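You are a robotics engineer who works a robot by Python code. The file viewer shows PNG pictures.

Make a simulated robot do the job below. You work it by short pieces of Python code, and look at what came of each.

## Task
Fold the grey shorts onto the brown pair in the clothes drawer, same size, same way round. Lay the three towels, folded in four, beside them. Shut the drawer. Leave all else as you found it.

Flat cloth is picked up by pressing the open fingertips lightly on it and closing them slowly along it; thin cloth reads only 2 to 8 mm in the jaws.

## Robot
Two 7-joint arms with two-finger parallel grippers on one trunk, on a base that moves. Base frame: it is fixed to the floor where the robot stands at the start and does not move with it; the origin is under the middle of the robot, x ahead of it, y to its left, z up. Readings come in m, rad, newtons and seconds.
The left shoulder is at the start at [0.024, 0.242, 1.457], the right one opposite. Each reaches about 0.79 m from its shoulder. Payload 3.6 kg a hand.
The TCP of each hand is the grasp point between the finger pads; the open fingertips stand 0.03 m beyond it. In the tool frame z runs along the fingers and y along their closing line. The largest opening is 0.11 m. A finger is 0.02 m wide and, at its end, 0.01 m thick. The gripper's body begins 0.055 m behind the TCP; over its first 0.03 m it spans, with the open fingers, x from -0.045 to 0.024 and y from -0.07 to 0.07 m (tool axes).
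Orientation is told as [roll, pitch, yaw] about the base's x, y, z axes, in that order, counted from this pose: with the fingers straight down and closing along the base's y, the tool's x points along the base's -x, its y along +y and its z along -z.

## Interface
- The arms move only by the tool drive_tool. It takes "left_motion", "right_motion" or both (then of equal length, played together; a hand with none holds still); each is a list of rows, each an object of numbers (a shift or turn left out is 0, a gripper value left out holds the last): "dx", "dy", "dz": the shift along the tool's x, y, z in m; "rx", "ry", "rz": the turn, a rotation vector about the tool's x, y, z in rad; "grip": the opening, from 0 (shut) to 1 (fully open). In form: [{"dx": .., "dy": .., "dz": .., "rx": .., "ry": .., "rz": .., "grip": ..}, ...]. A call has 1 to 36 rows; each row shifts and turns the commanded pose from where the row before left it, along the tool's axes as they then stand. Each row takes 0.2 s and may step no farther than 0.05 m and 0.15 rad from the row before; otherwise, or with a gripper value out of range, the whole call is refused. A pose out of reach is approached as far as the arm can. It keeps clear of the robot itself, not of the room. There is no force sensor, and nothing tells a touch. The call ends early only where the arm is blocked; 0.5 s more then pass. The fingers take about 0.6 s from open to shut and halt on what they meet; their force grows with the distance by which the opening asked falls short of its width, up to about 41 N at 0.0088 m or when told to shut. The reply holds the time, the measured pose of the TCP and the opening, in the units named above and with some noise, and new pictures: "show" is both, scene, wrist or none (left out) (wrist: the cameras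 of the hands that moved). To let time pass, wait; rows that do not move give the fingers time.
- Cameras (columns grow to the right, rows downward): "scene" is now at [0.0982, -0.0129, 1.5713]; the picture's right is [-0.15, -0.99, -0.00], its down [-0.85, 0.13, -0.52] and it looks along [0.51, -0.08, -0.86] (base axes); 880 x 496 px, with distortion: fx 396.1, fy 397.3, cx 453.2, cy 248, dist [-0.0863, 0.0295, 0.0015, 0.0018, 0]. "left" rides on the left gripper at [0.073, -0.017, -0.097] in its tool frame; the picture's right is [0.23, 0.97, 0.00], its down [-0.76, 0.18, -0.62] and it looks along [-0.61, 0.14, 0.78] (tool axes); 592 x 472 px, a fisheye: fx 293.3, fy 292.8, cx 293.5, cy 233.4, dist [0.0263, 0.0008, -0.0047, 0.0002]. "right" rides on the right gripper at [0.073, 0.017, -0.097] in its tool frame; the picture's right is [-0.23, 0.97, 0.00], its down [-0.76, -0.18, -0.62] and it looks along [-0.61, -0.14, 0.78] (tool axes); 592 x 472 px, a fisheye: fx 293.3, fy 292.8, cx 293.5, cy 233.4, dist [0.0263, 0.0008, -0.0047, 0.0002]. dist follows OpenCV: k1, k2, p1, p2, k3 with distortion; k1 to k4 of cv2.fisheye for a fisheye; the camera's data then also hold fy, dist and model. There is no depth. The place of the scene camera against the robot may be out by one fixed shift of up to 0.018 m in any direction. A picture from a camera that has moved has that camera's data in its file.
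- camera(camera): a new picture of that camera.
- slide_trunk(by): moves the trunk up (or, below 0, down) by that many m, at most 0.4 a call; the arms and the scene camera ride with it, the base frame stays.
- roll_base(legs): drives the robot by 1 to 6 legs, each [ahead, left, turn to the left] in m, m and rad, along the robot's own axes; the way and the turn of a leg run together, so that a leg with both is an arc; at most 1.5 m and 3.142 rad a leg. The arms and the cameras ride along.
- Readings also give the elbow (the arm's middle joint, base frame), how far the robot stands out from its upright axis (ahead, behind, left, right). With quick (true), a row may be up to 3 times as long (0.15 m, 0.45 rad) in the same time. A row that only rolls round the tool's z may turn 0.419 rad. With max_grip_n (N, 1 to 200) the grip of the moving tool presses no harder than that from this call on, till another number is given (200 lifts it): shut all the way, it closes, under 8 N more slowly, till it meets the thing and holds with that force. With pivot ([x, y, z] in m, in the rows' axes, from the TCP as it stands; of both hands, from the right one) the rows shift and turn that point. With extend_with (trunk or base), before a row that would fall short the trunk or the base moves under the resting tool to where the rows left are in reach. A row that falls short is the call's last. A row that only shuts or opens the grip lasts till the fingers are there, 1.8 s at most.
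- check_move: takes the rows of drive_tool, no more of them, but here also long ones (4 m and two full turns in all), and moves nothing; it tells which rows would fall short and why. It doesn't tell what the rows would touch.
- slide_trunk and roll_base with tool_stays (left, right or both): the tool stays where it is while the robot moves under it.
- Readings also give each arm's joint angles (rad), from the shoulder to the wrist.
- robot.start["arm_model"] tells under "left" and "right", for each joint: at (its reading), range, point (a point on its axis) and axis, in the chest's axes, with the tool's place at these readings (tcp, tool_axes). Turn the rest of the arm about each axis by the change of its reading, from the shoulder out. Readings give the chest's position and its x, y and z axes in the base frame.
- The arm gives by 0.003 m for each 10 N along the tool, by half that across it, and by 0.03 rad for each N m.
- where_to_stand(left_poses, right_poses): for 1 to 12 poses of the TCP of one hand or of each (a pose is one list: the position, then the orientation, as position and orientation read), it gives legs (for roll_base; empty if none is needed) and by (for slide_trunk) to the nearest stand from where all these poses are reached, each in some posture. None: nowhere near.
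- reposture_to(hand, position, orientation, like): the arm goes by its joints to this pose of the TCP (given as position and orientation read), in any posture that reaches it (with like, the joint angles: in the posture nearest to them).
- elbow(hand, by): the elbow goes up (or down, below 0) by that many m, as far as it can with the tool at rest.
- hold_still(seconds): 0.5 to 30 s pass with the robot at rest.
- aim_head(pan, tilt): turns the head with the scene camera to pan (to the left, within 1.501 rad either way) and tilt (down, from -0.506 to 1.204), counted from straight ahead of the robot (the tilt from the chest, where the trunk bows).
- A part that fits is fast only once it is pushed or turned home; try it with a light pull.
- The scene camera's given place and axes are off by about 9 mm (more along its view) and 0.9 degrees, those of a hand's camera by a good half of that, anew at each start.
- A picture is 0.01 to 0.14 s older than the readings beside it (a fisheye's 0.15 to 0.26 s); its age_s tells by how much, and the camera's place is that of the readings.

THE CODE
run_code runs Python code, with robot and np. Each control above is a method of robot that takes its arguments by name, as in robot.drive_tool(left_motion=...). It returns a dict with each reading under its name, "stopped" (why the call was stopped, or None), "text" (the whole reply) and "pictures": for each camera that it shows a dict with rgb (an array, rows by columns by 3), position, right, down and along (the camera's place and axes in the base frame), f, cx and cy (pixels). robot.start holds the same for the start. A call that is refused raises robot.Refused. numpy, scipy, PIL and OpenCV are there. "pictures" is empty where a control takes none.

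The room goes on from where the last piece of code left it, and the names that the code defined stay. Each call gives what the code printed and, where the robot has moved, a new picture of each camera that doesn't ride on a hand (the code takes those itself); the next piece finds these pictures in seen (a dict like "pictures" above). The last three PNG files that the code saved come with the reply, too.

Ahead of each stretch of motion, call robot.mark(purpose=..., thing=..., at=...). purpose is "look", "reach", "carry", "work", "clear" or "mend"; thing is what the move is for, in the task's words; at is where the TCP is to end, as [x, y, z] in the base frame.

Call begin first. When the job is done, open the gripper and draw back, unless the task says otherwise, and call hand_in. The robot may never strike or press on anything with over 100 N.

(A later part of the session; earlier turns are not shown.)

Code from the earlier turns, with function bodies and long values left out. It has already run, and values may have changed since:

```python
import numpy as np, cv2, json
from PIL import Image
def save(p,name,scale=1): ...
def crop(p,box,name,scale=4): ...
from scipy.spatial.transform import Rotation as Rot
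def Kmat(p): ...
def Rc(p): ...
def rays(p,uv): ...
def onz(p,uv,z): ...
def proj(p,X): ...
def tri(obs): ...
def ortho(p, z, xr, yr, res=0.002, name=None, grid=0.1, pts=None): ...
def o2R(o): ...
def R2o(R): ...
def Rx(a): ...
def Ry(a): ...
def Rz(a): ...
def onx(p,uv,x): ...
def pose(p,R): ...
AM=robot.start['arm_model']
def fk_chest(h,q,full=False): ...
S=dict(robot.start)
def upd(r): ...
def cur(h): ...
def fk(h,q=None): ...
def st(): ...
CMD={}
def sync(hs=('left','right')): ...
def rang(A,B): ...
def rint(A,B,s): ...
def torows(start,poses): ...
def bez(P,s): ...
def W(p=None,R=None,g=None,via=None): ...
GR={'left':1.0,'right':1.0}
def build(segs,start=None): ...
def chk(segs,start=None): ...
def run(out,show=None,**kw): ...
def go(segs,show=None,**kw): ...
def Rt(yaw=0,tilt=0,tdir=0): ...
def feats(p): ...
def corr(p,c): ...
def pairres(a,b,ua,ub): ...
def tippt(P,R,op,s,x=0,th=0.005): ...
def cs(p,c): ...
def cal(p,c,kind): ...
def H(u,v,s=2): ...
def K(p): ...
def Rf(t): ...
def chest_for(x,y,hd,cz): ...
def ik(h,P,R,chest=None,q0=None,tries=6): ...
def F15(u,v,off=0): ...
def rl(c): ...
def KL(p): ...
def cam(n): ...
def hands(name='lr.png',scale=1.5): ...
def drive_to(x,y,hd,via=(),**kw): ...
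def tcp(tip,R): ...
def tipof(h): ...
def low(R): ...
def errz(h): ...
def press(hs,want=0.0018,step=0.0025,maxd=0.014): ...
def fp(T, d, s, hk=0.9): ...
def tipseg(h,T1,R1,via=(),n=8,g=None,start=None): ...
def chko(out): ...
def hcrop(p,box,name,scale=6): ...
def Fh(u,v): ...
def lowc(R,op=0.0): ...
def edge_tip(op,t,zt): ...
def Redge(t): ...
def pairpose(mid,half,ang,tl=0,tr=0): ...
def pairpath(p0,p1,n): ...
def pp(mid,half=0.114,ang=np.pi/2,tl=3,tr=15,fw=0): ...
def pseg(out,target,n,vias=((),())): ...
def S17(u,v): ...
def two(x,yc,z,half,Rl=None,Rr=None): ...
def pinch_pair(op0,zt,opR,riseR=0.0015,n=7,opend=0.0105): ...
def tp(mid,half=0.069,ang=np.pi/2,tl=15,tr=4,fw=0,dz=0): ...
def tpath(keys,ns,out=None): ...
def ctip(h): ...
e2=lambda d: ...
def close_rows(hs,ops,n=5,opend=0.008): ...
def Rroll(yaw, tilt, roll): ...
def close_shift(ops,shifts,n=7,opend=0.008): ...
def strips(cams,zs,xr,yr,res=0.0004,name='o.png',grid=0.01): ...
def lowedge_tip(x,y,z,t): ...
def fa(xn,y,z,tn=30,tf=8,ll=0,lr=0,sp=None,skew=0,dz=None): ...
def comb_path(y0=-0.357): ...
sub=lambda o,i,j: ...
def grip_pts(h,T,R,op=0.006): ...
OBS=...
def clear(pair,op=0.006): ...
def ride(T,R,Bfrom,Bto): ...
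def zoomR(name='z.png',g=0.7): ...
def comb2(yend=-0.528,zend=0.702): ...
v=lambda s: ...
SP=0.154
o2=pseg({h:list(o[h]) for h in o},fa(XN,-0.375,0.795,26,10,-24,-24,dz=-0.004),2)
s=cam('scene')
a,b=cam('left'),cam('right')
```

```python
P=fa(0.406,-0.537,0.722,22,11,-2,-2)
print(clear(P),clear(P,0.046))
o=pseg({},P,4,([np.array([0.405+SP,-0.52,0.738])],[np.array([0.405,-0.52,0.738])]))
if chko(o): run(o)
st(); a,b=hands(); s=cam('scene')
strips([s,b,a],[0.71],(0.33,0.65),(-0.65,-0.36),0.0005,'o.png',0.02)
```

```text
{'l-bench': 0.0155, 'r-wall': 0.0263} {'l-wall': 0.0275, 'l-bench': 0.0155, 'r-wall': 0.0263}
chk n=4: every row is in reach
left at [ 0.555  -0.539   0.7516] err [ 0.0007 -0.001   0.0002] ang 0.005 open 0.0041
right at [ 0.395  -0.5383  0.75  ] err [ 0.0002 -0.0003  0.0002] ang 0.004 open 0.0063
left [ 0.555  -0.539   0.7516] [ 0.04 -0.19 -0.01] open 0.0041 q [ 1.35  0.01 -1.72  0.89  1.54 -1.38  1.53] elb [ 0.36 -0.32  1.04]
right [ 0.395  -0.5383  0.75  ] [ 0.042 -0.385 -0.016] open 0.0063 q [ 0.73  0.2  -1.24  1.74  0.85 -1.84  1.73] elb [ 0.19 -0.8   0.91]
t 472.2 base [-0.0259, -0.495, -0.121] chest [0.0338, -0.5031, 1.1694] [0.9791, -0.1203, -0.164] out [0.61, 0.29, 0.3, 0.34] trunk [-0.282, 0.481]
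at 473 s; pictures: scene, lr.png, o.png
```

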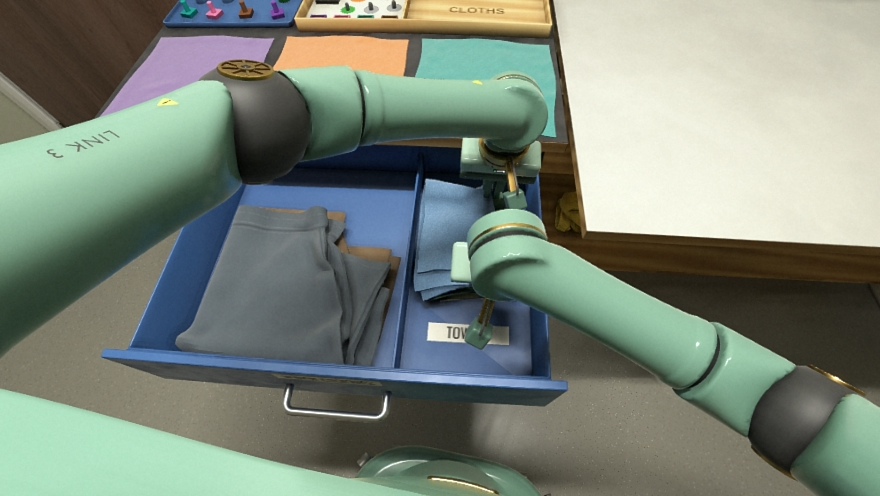

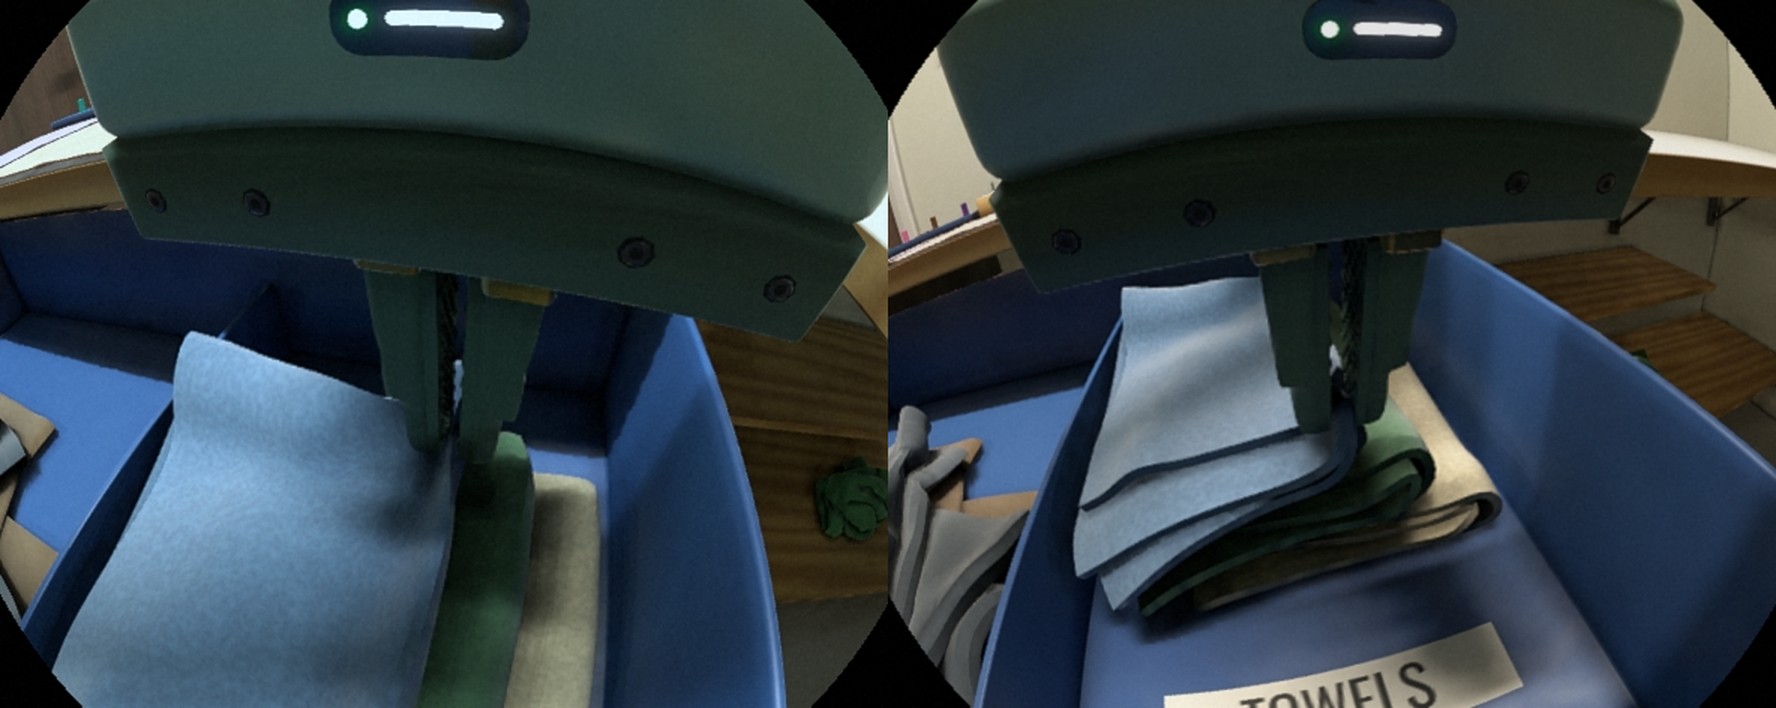

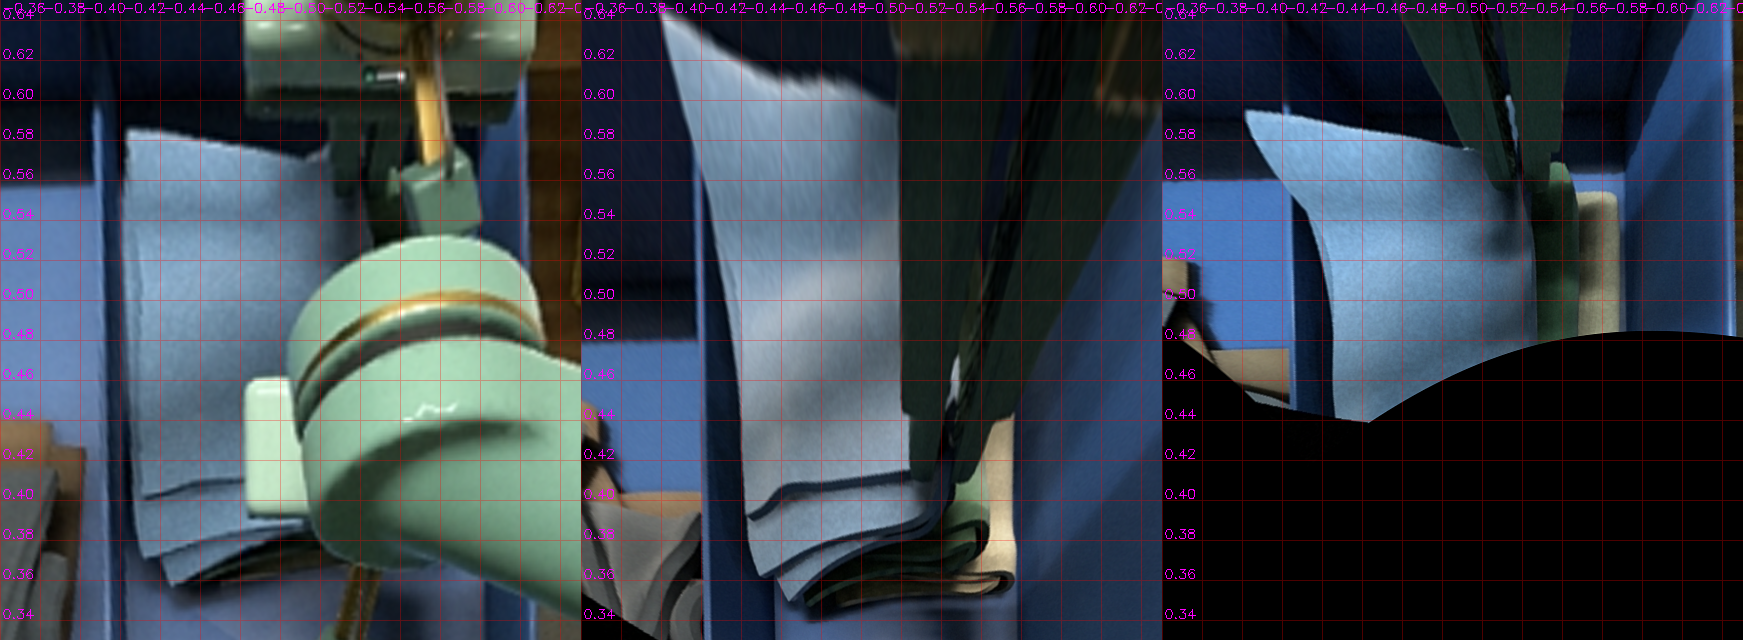

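```python
print('far-left top corner',tri([(s,(425,179)),(a,F15(190,333,0)),(b,F15(1122,287,888))]))
robot.mark(purpose="clear",thing="blue towel",at=[0.39,-0.54,0.83])
o={h:[(CMD[h][0],CMD[h][1],0.046/0.11)] for h in ('left','right')}
pseg(o,fa(0.404,-0.541,0.80,22,11,-2,-2),4)
run(o); st(); a,b=hands(); s=cam('scene')
strips([s,b,a],[0.71],(0.33,0.65),(-0.65,-0.36),0.0005,'o.png',0.02)
```

```text
far-left top corner (array([ 0.5708, -0.4263,  0.7296]), [array([ 0.2, -1.5]), array([ 4.1, -1.5]), array([-1.8, -1.3])])
left at [ 0.5525 -0.5418  0.8295] err [0.0002 0.0002 0.0001] ang 0.005 open 0.0462
right at [ 0.3928 -0.5422  0.8277] err [ 0.     -0.0002 -0.0001] ang 0.003 open 0.0462
left [ 0.5525 -0.5418  0.8295] [ 0.033 -0.188 -0.009] open 0.0462 q [ 1.5   0.1  -1.7   1.12  1.68 -1.54  1.68] elb [ 0.38 -0.3   1.09]
right [ 0.3928 -0.5422  0.8277] [ 0.038 -0.386 -0.016] open 0.0462 q [ 0.77  0.18 -1.13  1.92  1.1  -2.21  1.89] elb [ 0.21 -0.8   0.92]
t 474.3 base [-0.0259, -0.495, -0.121] chest [0.034, -0.503, 1.169] [0.979, -0.1203, -0.1643] out [0.61, 0.29, 0.31, 0.34] trunk [-0.282, 0.481]
at 474 s; pictures: scene, lr.png, o.png
```

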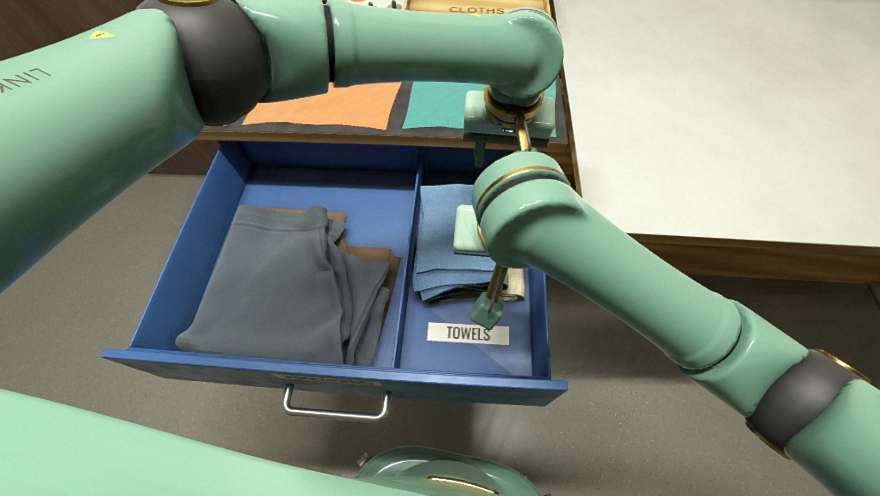

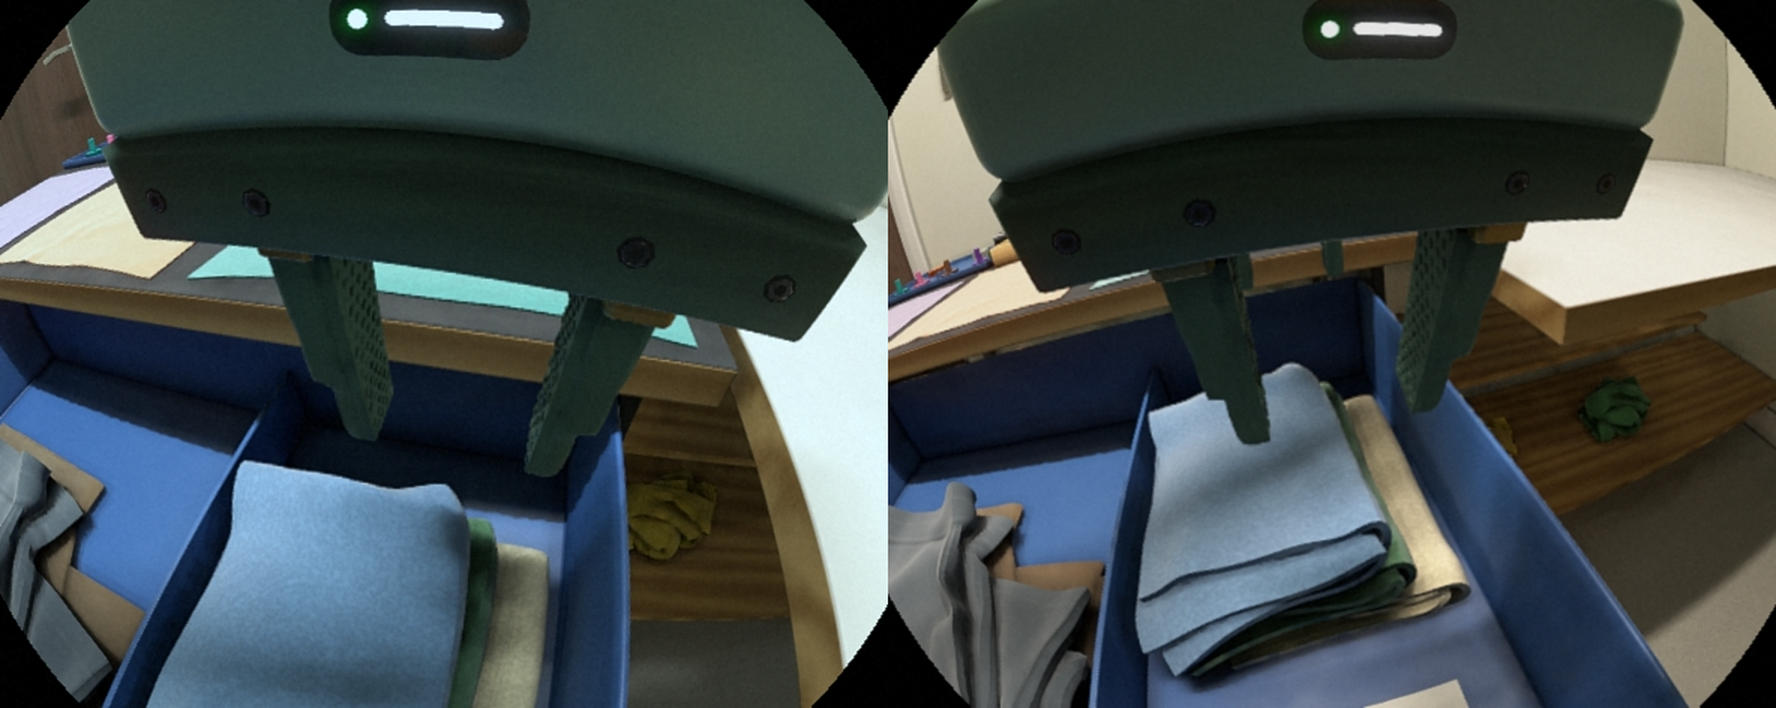

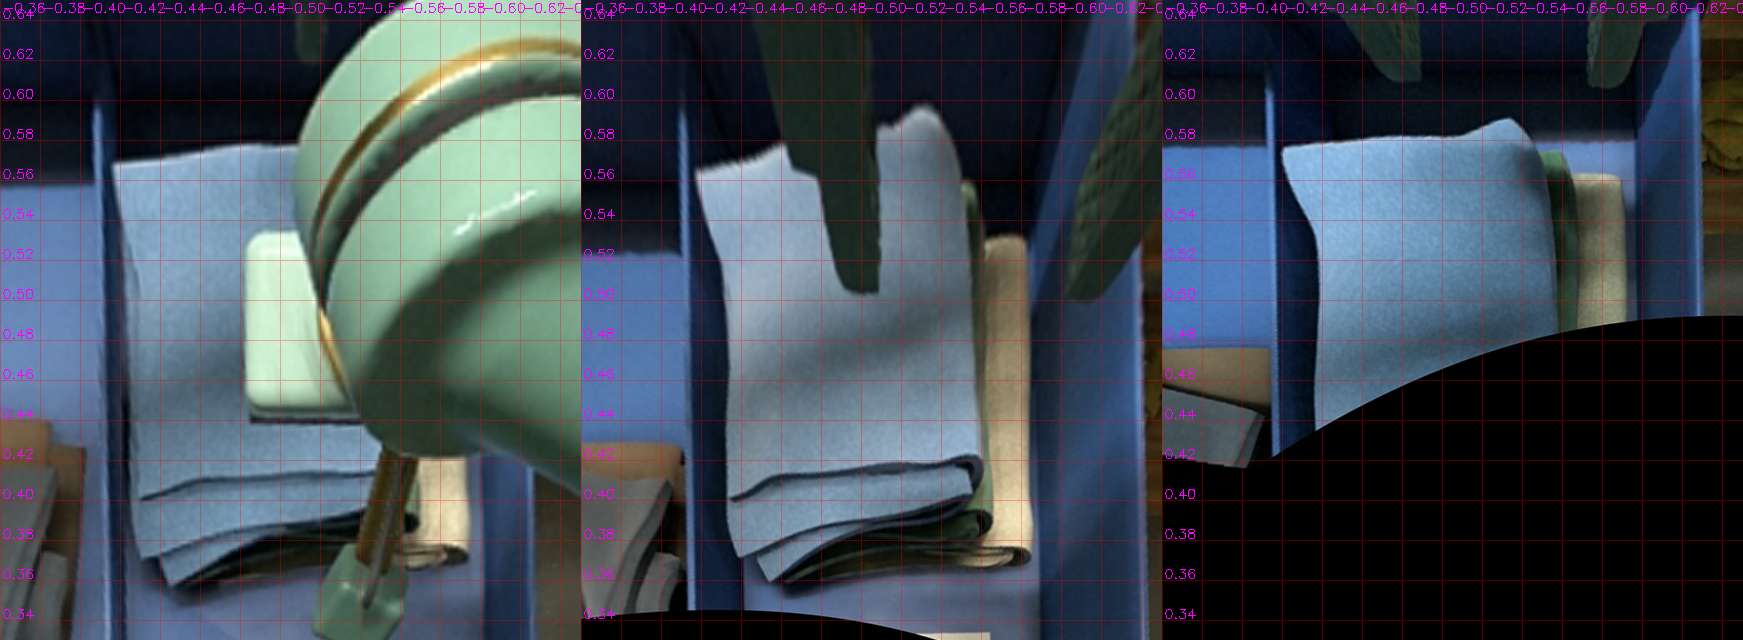

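```python
print('far right top',tri([(a,F15(443,484,0)),(b,F15(1293,363,888))]))
print('far left top',tri([(a,F15(243,462,0)),(b,F15(1149,412,888)),(s,(420,185))]))
crop(s,(260,350,420,440),'c.png',8)
print(onz(s,[(287,408),(338,414),(385,415)],0.689))
print(S.keys())
```

```text
far right top (array([ 0.5878, -0.5335,  0.7149]), [array([-0.8, -0.4]), array([0.6, 0. ])])
far left top (array([ 0.5788, -0.4133,  0.7006]), [array([ 1. , -1.2]), array([-1.4, -0.2]), array([-0.6, -0.9])])
[[ 0.1937 -0.2754  0.689 ]
 [ 0.193  -0.3472  0.689 ]
 [ 0.1976 -0.4109  0.689 ]]
dict_keys(['stopped', 'text', 'time_s', 'left_position', 'left_orientation', 'left_opening', 'left_joint angles', 'left_elbow', 'right_position', 'right_orientation', 'right_opening', 'right_joint angles', 'right_elbow', 'trunk travel left (down, up)', 'robot x, y, heading', 'stands out', 'chest position', 'chest axes', 'head pan, tilt', 'pictures', 'arm_model', 'left hand out of reach, approached as far as the arm can', "left joints allow a turn about the tool's z of", "right joints allow a turn about the tool's z of"])
at 474 s; pictures: c.png
```

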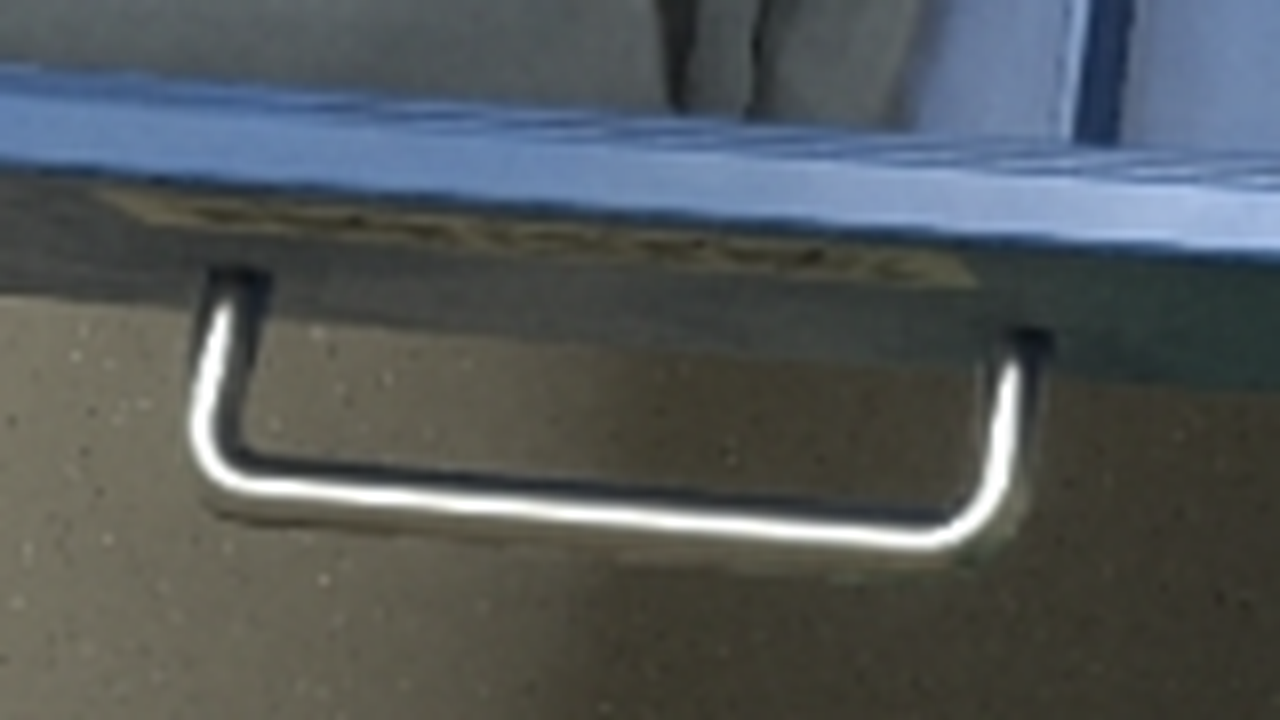

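```python
bar=np.array([0.191,-0.338,0.689]); dd=np.array([1,0.018,0]); dd/=np.linalg.norm(dd)
rg=np.array(AM['left']['range']); print(rg.round(2))
bx,by,bh=S['robot x, y, heading']
for cz in (1.169,1.12):
  for back in (0.0,0.08,0.12,0.16):
    B=(bx-back*np.cos(bh),by-back*np.sin(bh),bh)
    for tl in (50,60,70):
        R=Rt(-np.pi/2,np.radians(tl),0); res=[]; q=np.array(S['left_joint angles'])
        for sx in (-0.04,0,0.2,0.395):
            P=bar+dd*sx-0.014*R[:,2]
            e,q=ik('left',P,R,chest_for(*B,cz),q0=q,tries=3); res.append(round(e,3))
        w=bar-0.04*dd-0.204*R[:,2]
        print(cz,back,tl,res,'wrist-col %.3f'%np.linalg.norm(w[:2]-B[:2]),q.round(2))
```

```text
[[-1.15  2.97]
 [-0.4   2.57]
 [-2.57  2.57]
 [ 0.03  2.51]
 [-2.86  2.86]
 [-2.86  2.86]
 [-3.    3.  ]]
1.169 0.0 50 [np.float64(0.0), np.float64(0.0), np.float64(0.0), np.float64(0.0)] wrist-col 0.158 [ 1.5   0.38 -2.52  1.42  0.35 -1.04  1.16]
1.169 0.0 60 [np.float64(0.0), np.float64(0.0), np.float64(0.0), np.float64(0.0)] wrist-col 0.156 [ 1.42  0.36 -2.52  1.38  0.25 -1.26  1.34]
1.169 0.0 70 [np.float64(0.0), np.float64(0.0), np.float64(0.0), np.float64(0.0)] wrist-col 0.157 [ 1.32  0.33 -2.52  1.28  0.19 -1.45  1.49]
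1.169 0.08 50 [np.float64(0.0), np.float64(0.0), np.float64(0.0), np.float64(0.0)] wrist-col 0.178 [ 1.46  0.25 -2.52  1.01  0.4  -0.7   0.98]
1.169 0.08 60 [np.float64(0.0), np.float64(0.0), np.float64(0.0), np.float64(0.0)] wrist-col 0.167 [ 1.38  0.24 -2.52  0.98  0.22 -0.9   1.22]
1.169 0.08 70 [np.float64(0.0), np.float64(0.0), np.float64(0.0), np.float64(0.0)] wrist-col 0.160 [ 1.28  0.2  -2.52  0.87  0.12 -1.07  1.4 ]
1.169 0.12 50 [np.float64(0.0), np.float64(0.0), np.float64(0.0), np.float64(0.0)] wrist-col 0.199 [ 1.38  0.15 -2.52  0.69  0.5  -0.47  0.77]
1.169 0.12 60 [np.float64(0.0), np.float64(0.0), np.float64(0.0), np.float64(0.0)] wrist-col 0.185 [ 1.3   0.14 -2.52  0.66  0.21 -0.65  1.13]
1.169 0.12 70 [np.float64(0.0), np.float64(0.0), np.float64(0.0), np.float64(0.0)] wrist-col 0.176 [ 1.18  0.09 -2.52  0.47  0.04 -0.78  1.35]
1.169 0.16 50 [np.float64(0.0), np.float64(0.0), np.float64(0.0), np.float64(0.015)] wrist-col 0.226 [ 1.22  0.03 -2.42  0.2   1.02 -0.22  0.02]
1.169 0.16 60 [np.float64(0.0), np.float64(0.0), np.float64(0.0), np.float64(0.015)] wrist-col 0.210 [ 1.17  0.02 -2.49  0.2   0.22 -0.32  0.93]
1.169 0.16 70 [np.float64(0.0), np.float64(0.0), np.float64(0.0), np.float64(0.023)] wrist-col 0.199 [ 1.11  0.02 -2.37  0.2  -0.15 -0.51  1.25]
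1.12 0.0 50 [np.float64(0.0), np.float64(0.0), np.float64(0.0), np.float64(0.0)] wrist-col 0.158 [ 1.59  0.56 -2.36  1.66  0.41 -1.18  0.99]
1.12 0.0 60 [np.float64(0.0), np.float64(0.0), np.float64(0.0), np.float64(0.0)] wrist-col 0.156 [ 1.5   0.55 -2.34  1.63  0.25 -1.36  1.16]
1.12 0.0 70 [np.float64(0.0), np.float64(0.0), np.float64(0.0), np.float64(0.0)] wrist-col 0.157 [ 1.38  0.54 -2.3   1.56  0.12 -1.53  1.28]
1.12 0.08 50 [np.float64(0.0), np.float64(0.0), np.float64(0.0), np.float64(0.0)] wrist-col 0.178 [ 1.67  0.35 -2.52  1.32  0.46 -0.85  0.98]
1.12 0.08 60 [np.float64(0.0), np.float64(0.0), np.float64(0.0), np.float64(0.0)] wrist-col 0.167 [ 1.59  0.34 -2.52  1.31  0.3  -1.06  1.21]
1.12 0.08 70 [np.float64(0.0), np.float64(0.0), np.float64(0.0), np.float64(0.0)] wrist-col 0.160 [ 1.49  0.34 -2.47  1.24  0.19 -1.25  1.34]
1.12 0.12 50 [np.float64(0.0), np.float64(0.0), np.float64(0.0), np.float64(0.0)] wrist-col 0.199 [ 1.63  0.28 -2.52  1.09  0.52 -0.68  0.86]
1.12 0.12 60 [np.float64(0.0), np.float64(0.0), np.float64(0.0), np.float64(0.0)] wrist-col 0.185 [ 1.56  0.27 -2.52  1.09  0.3  -0.88  1.14]
1.12 0.12 70 [np.float64(0.0), np.float64(0.0), np.float64(0.0), np.float64(0.0)] wrist-col 0.176 [ 1.48  0.25 -2.52  1.02  0.18 -1.07  1.33]
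1.12 0.16 50 [np.float64(0.0), np.float64(0.0), np.float64(0.0), np.float64(0.0)] wrist-col 0.226 [ 1.55  0.18 -2.52  0.78  0.66 -0.47  0.62]
1.12 0.16 60 [np.float64(0.0), np.float64(0.0), np.float64(0.0), np.float64(0.0)] wrist-col 0.210 [ 1.49  0.18 -2.52  0.79  0.31 -0.66  1.03]
1.12 0.16 70 [np.float64(0.0), np.float64(0.0), np.float64(0.0), np.float64(0.0)] wrist-col 0.199 [ 1.4   0.15 -2.52  0.71  0.14 -0.83  1.27]
at 474 s; pictures: none, as the robot has not moved
```

```python
BS=(-0.115,-0.575,-0.04)
R=Rt(-np.pi/2,np.radians(60),0); q=np.array(S['left_joint angles'])
for sx in (-0.04,0,0.2,0.40):
    P=bar+dd*sx-0.014*R[:,2]
    e,q=ik('left',P,R,chest_for(*BS,1.169),q0=q,tries=3); print(sx,round(float(e),4),q.round(2))
B0=tuple(S['robot x, y, heading'])
pr=[ride(ctip(h),CMD[h][1],B0,BS) for h in('left','right')]
print([p[0] for p in pr],clear(pr,0.046))
```

```text
-0.04 0.0 [ 0.89  0.67 -2.52  2.    0.12 -2.31  1.68]
0 0.0 [ 0.99  0.68 -2.52  1.99  0.1  -2.17  1.61]
0.2 0.0 [ 1.36  0.58 -2.52  1.68  0.07 -1.48  1.39]
0.4 0.0 [ 1.34  0.27 -2.52  0.79 -0.06 -0.65  1.29]
[array([ 0.4707, -0.5736,  0.8   ]), array([ 0.3172, -0.5861,  0.8   ])] {}
at 474 s; pictures: none, as the robot has not moved
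```

```python
robot.mark(purpose="reach",thing="drawer handle",at=[0.179,-0.338,0.696])
drive_to(*BS); st()
s=cam('scene'); a,b=hands()
```

```text
[] base [-0.1201, -0.5747, -0.04]
left [ 0.464  -0.5749  0.8283] [ 0.036 -0.19   0.075] open 0.0462 q [ 1.5   0.09 -1.7   1.12  1.68 -1.54  1.68] elb [ 0.27 -0.35  1.09]
right [ 0.3045 -0.5875  0.8269] [ 0.037 -0.386  0.068] open 0.0462 q [ 0.77  0.18 -1.13  1.92  1.1  -2.21  1.89] elb [ 0.14 -0.86  0.92]
t 475.8 base [-0.1201, -0.5747, -0.04] chest [-0.0562, -0.5787, 1.1689] [0.9855, -0.0387, -0.1651] out [0.61, 0.3, 0.31, 0.34] trunk [-0.282, 0.481]
at 476 s; pictures: scene, lr.png
```

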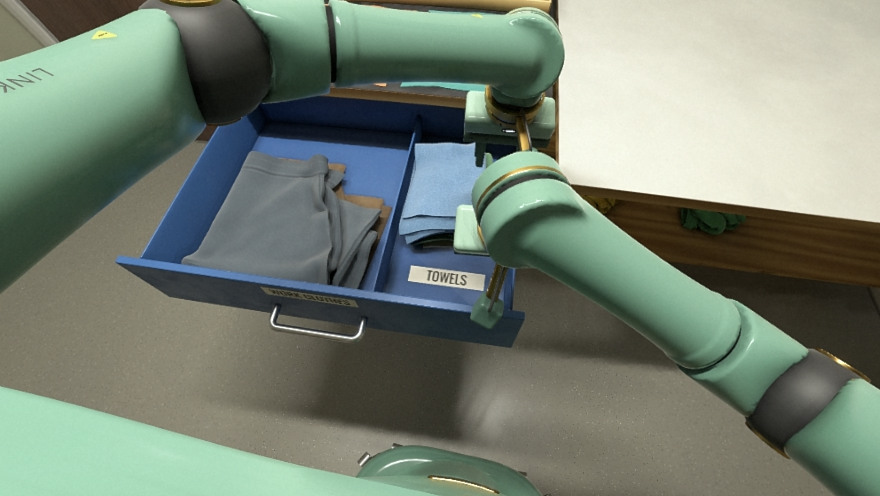

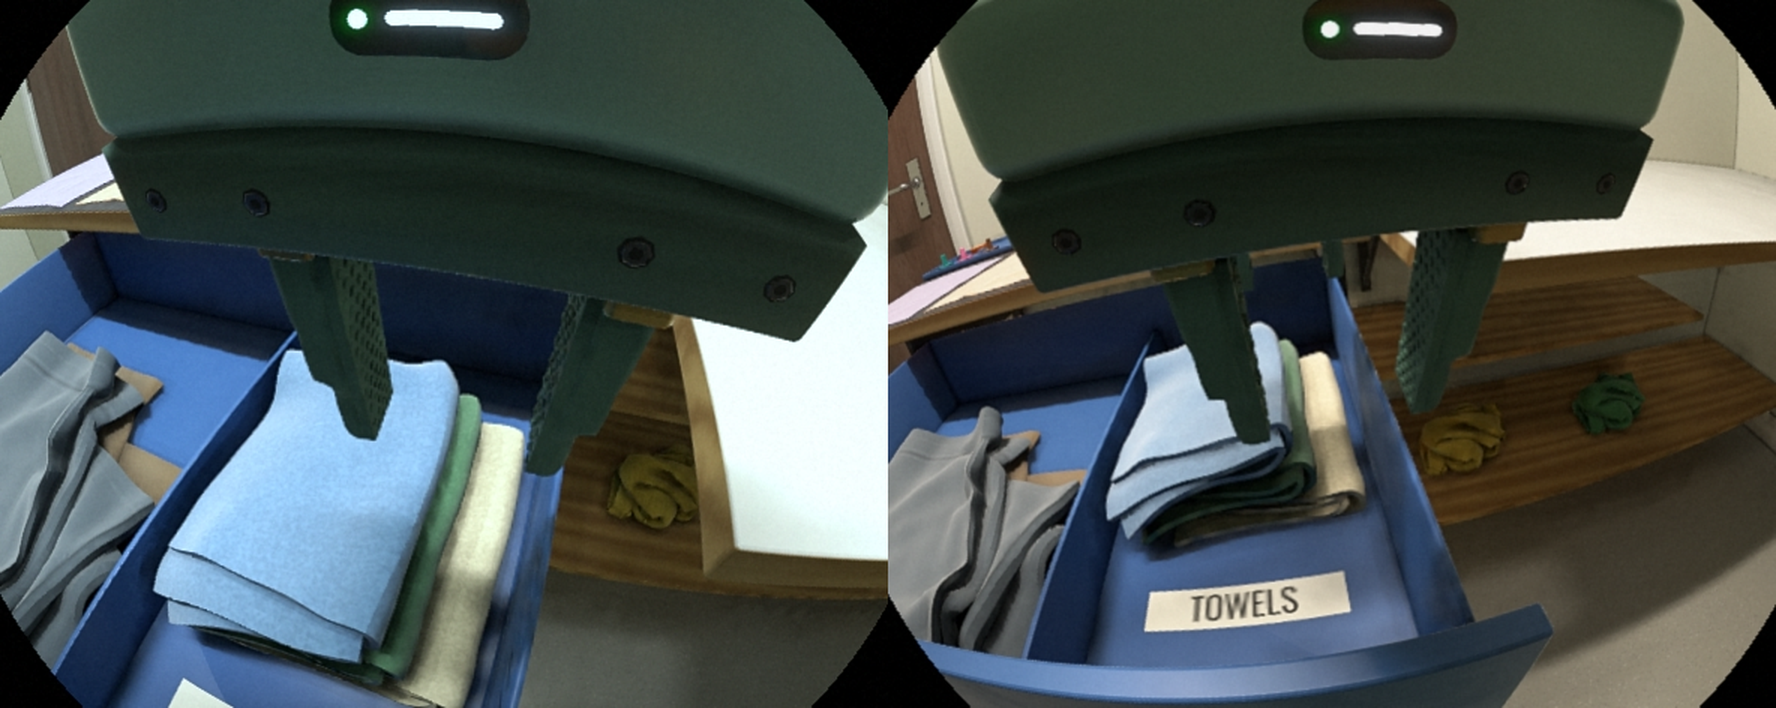

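```python
strips([s],[0.67],(0.15,0.68),(-0.66,0.0),0.0005,'o.png',0.02)
crop(s,(250,280,390,360),'c.png',9)
print(onz(s,[(273,326),(316,334),(359,339)],0.689))
print(onz(s,[(118,262),(523,318)],0.768))
```

```text
[[ 0.1906 -0.2767  0.689 ]
 [ 0.1902 -0.3456  0.689 ]
 [ 0.1938 -0.4109  0.689 ]]
[[ 0.2214 -0.051   0.768 ]
 [ 0.2346 -0.6345  0.768 ]]
at 476 s; pictures: o.png, c.png
```

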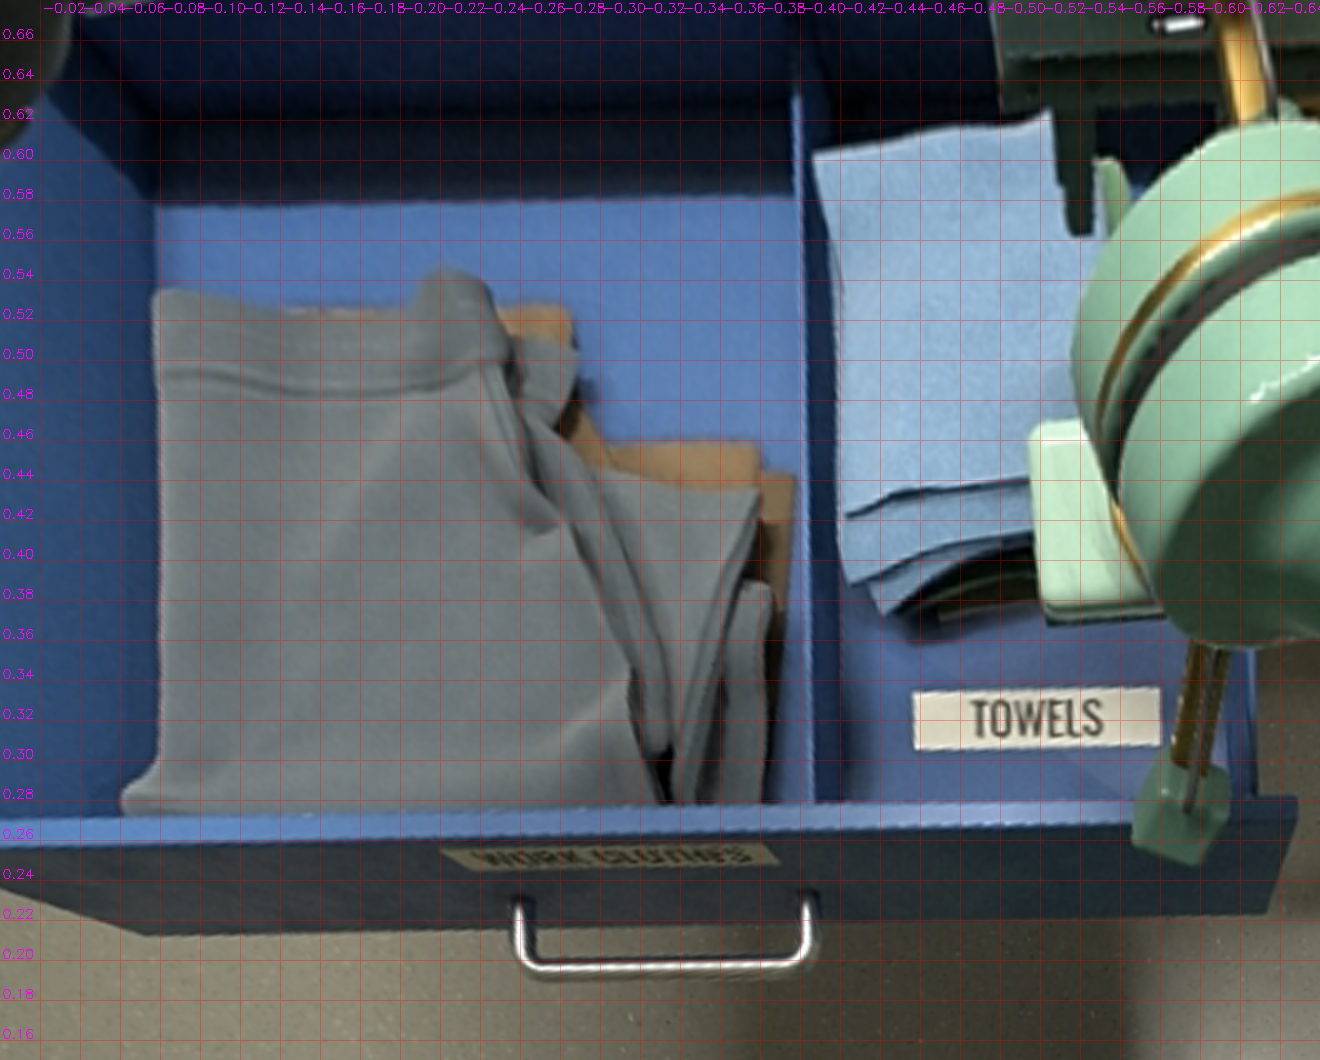

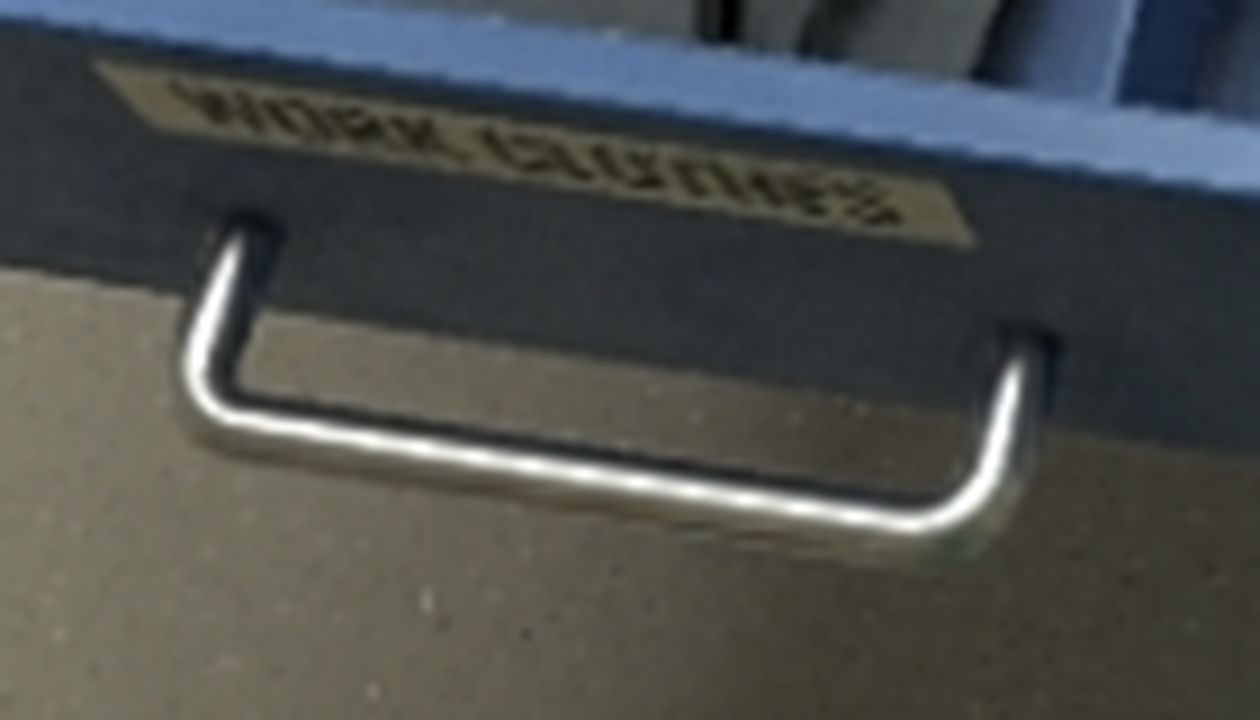

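```python
bar=np.array([0.189,-0.343,0.689])
RH=Rz(0.018)@Rt(-np.pi/2,np.radians(62),0)
pre=bar-0.028*RH[:,2]
OBS['handle']=((0.183,0.225),(-0.415,-0.272),(0.683,0.695))
n=20
o={'left':tipseg('left',pre,RH,[np.array([0.43,-0.40,0.86]),np.array([0.20,-0.34,0.93]),np.array([0.09,-0.343,0.80])],n,g=0.038/0.11),
   'right':tipseg('right',np.array([0.34,-0.76,0.87]),Rt(0,np.radians(25),0),[np.array([0.31,-0.72,0.86])],n)}
from scipy.spatial.distance import cdist
for i in range(n):
    pair=[(o[h][i][0]+0.03*o[h][i][1][:,2],o[h][i][1]) for h in('left','right')]
    d=cdist(grip_pts('left',*pair[0],0.046),grip_pts('right',*pair[1],0.046)).min()
    print(i,pair[0][0].round(3),clear(pair,0.042),'%.3f'%d)
for h in o:
    P=np.array([CMD[h][0]]+[x[0] for x in o[h]]); print(h,np.linalg.norm(np.diff(P,axis=0),axis=1).round(3))
chko(o)
```

```text
0 [ 0.459 -0.54   0.811] {} 0.008
1 [ 0.444 -0.511  0.823] {} 0.005
2 [ 0.424 -0.484  0.834] {} 0.022
3 [ 0.402 -0.46   0.844] {} 0.020
4 [ 0.377 -0.439  0.852] {} 0.040
5 [ 0.351 -0.421  0.858] {} 0.054
6 [ 0.324 -0.405  0.862] {} 0.080
7 [ 0.297 -0.392  0.863] {} 0.104
8 [ 0.27  -0.38   0.862] {} 0.131
9 [ 0.245 -0.371  0.858] {} 0.161
10 [ 0.221 -0.363  0.851] {} 0.186
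11 [ 0.2   -0.357  0.841] {} 0.214
12 [ 0.181 -0.352  0.83 ] {} 0.243
13 [ 0.166 -0.348  0.815] {} 0.268
14 [ 0.154 -0.346  0.799] {} 0.290
15 [ 0.147 -0.345  0.781] {} 0.308
16 [ 0.144 -0.344  0.762] {} 0.323
17 [ 0.145 -0.343  0.742] {} 0.339
18 [ 0.152 -0.343  0.722] {} 0.351
19 [ 0.164 -0.343  0.702] {'l-handle': 0.0271} 0.360
left [0.036 0.035 0.035 0.034 0.034 0.033 0.032 0.031 0.03  0.029 0.027 0.026 0.024 0.023 0.021 0.021 0.021 0.021 0.022 0.024]
right [0.014 0.014 0.013 0.013 0.012 0.012 0.011 0.011 0.01  0.01  0.009 0.009 0.008 0.008 0.007 0.007 0.006 0.006 0.005 0.005]
chk n=20: left hand would fall short: row 9, 10, 11, 12, 13, 14 (row 9: joint 4 at its end (1 is at the shoulder); short by 0.007 m and 0.017 rad; another posture of the arm reaches the last pose; with extend_with the robot looks for a place from which the rows are in reach)
at 476 s; pictures: scene
```

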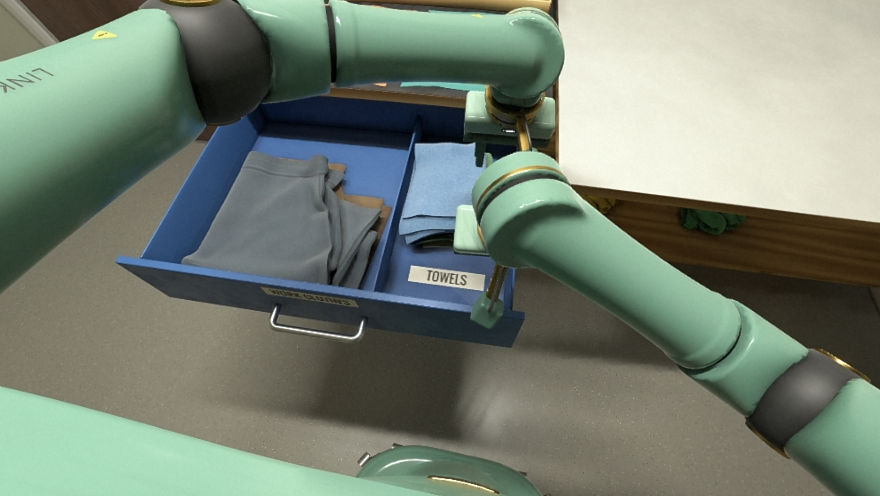

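```python
from scipy.interpolate import PchipInterpolator, CubicSpline
from scipy.spatial.transform import RotationSpline
def spl(h,keys,ns,g=None):
    t=np.r_[0,np.cumsum(ns)]; T=[ctip(h)]+[np.array(k[0],float) for k in keys]; Rs=[CMD[h][1]]+[k[1] for k in keys]
    cs=CubicSpline(t,np.array(T),bc_type='natural'); rs=RotationSpline(t,Rot.from_matrix(np.array(Rs))); out=[]
    for i in range(1,t[-1]+1):
        Q=rs(i).as_matrix(); out.append((tcp(cs(i),Q),Q,None if g is None else GR[h]+(g-GR[h])*i/t[-1]))
    return out
rd=np.radians
o={'left':spl('left',[((0.475,-0.47,0.81),Rt(rd(-12),rd(14),0)),((0.41,-0.34,0.825),Rt(rd(-42),rd(36),0)),((0.29,-0.265,0.815),Rt(rd(-72),rd(57),0)),((0.19,-0.275,0.785),Rt(rd(-87),rd(64),0)),((0.152,-0.325,0.73),RH),(pre,RH)],[3,5,5,3,3,2],g=0.038/0.11)}
n=len(o['left'])
o['right']=spl('right',[((0.305,-0.66,0.825),Rt(rd(3),rd(23),0)),((0.33,-0.75,0.865),Rt(0,rd(25),0)),((0.335,-0.76,0.87),Rt(0,rd(25),0))],[4,8,n-12])
for i in range(n):
    pair=[(o[h][i][0]+0.03*o[h][i][1][:,2],o[h][i][1]) for h in('left','right')]
    d=cdist(grip_pts('left',*pair[0],0.046),grip_pts('right',*pair[1],0.046)).min()
    print(i,pair[0][0].round(3),pair[1][0].round(3),clear(pair,0.042),'%.3f'%d)
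for h in o:
    P=np.array([CMD[h][0]]+[x[0] for x in o[h]]); print(h,np.linalg.norm(np.diff(P,axis=0),axis=1).round(3))
Rs=[CMD['left'][1]]+[x[1] for x in o['left']]; print([round(rang(a_,b_),3) for a_,b_ in zip(Rs[:-1],Rs[1:])])
chko(o)
full={h:list(o[h]) for h in o}
G=bar+0.016*RH[:,2]
full['left']+=[(tcp(G+dd*sx,RH),RH,None) for sx in np.linspace(0,0.40,9)]; full['right']+=[full['right'][-1]]*9
chko(full)
```

```text
0 [ 0.474 -0.538  0.803] [ 0.312 -0.605  0.806] {} 0.023
1 [ 0.476 -0.503  0.806] [ 0.309 -0.624  0.812] {} 0.033
2 [ 0.475 -0.47   0.81 ] [ 0.306 -0.643  0.819] {} 0.088
3 [ 0.469 -0.44   0.814] [ 0.305 -0.66   0.825] {} 0.109
4 [ 0.459 -0.412  0.817] [ 0.305 -0.676  0.831] {} 0.140
5 [ 0.445 -0.386  0.821] [ 0.307 -0.691  0.837] {} 0.162
6 [ 0.428 -0.362  0.823] [ 0.31  -0.704  0.843] {} 0.187
7 [ 0.41  -0.34   0.825] [ 0.314 -0.716  0.848] {} 0.221
8 [ 0.391 -0.319  0.826] [ 0.318 -0.727  0.853] {} 0.256
9 [ 0.37  -0.301  0.825] [ 0.322 -0.736  0.858] {} 0.289
10 [ 0.347 -0.285  0.823] [ 0.326 -0.744  0.862] {} 0.312
11 [ 0.321 -0.273  0.82 ] [ 0.33  -0.75   0.865] {} 0.336
12 [ 0.29  -0.265  0.815] [ 0.333 -0.755  0.867] {'l-front': 0.0191} 0.360
13 [ 0.255 -0.262  0.808] [ 0.335 -0.758  0.869] {'l-front': 0.0071} 0.377
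14 [ 0.22  -0.265  0.798] [ 0.336 -0.761  0.87 ] {'l-front': 0.0119} 0.389
15 [ 0.19  -0.275  0.785] [ 0.337 -0.762  0.871] {} 0.393
16 [ 0.168 -0.291  0.767] [ 0.337 -0.763  0.871] {} 0.388
17 [ 0.156 -0.309  0.748] [ 0.337 -0.763  0.871] {} 0.379
18 [ 0.152 -0.325  0.73 ] [ 0.336 -0.762  0.871] {} 0.370
19 [ 0.156 -0.336  0.715] [ 0.336 -0.761  0.871] {} 0.364
20 [ 0.164 -0.343  0.702] [ 0.335 -0.76   0.87 ] {'l-handle': 0.0271} 0.358
left [0.037 0.036 0.034 0.032 0.031 0.03  0.03  0.03  0.03  0.029 0.029 0.031 0.033 0.037 0.037 0.035 0.032 0.029 0.024 0.019 0.017]
right [0.02  0.02  0.019 0.018 0.017 0.016 0.015 0.014 0.012 0.011 0.01  0.008 0.006 0.004 0.003 0.002 0.001 0.    0.001 0.001 0.001]
[np.float64(0.096), np.float64(0.096), np.float64(0.1), np.float64(0.112), np.float64(0.125), np.float64(0.135), np.float64(0.14), np.float64(0.14), np.float64(0.136), np.float64(0.131), np.float64(0.127), np.float64(0.124), np.float64(0.122), np.float64(0.118), np.float64(0.101), np.float64(0.071), np.float64(0.035), np.float64(0.021), np.float64(0.016), np.float64(0.002), np.float64(0.002)]
chk n=21: every row is in reach
chk n=30: every row is in reach
at 476 s; pictures: scene
```

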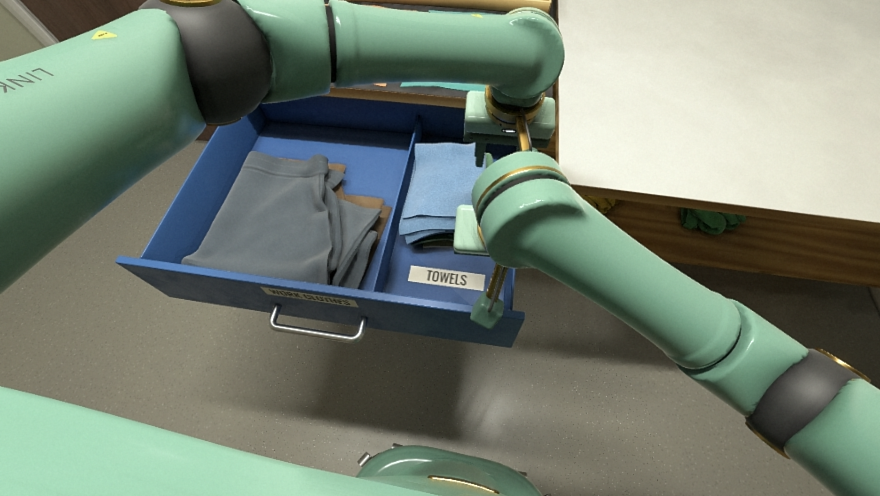

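```python
oR=o['right']
o={'left':spl('left',[((0.475,-0.47,0.815),Rt(rd(-12),rd(14),0)),((0.41,-0.33,0.835),Rt(rd(-42),rd(36),0)),((0.29,-0.235,0.833),Rt(rd(-72),rd(57),0)),((0.185,-0.245,0.80),Rt(rd(-87),rd(64),0)),((0.150,-0.315,0.735),RH),(pre,RH)],[3,5,5,3,3,2],g=0.038/0.11),'right':oR}
mn=9
for i in range(n):
    pair=[(o[h][i][0]+0.03*o[h][i][1][:,2],o[h][i][1]) for h in('left','right')]
    c=clear(pair,0.042)
    if c: print(i,pair[0][0].round(3),c); mn=min(mn,min(c.values()))
P=np.array([CMD['left'][0]]+[x[0] for x in o['left']]); mx=np.linalg.norm(np.diff(P,axis=0),axis=1).max(); print(mx)
if chko(o) and mn>0.02 and mx<0.05:
    run(o); st(); a=cam('left'); s=cam('scene')
    Image.fromarray(a['rgb']).resize((1184,944),Image.LANCZOS).save('l.png')
```

```text
13 [ 0.253 -0.23   0.826] {'l-front': 0.0251}
14 [ 0.216 -0.233  0.815] {'l-front': 0.0234}
20 [ 0.164 -0.343  0.702] {'l-handle': 0.0271}
0.039454748540477085
chk n=21: every row is in reach
left at [ 0.1374 -0.3438  0.7167] err [-0.0004  0.0001  0.0005] ang 0.004 open 0.0385
right at [ 0.3223 -0.7615  0.8978] err [-0.     -0.0015  0.0006] ang 0.005 open 0.0462
left [ 0.1374 -0.3438  0.7167] [ 1.084  0.002 -1.555] open 0.0385 q [ 0.52  0.9  -2.01  2.06 -0.34 -1.97  1.2 ] elb [ 0.04 -0.11  0.96]
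right [ 0.3223 -0.7615  0.8978] [ 0.003 -0.44  -0.003] open 0.0462 q [ 0.75  0.62 -0.82  2.26  1.39 -2.29  1.84] elb [ 0.11 -0.99  0.96]
t 480.9 base [-0.12, -0.5745, -0.042] chest [-0.0572, -0.5788, 1.1691] [0.9857, -0.039, -0.164] out [0.47, 0.3, 0.54, 0.48] trunk [-0.282, 0.481]
at 481 s; pictures: scene, l.png
```

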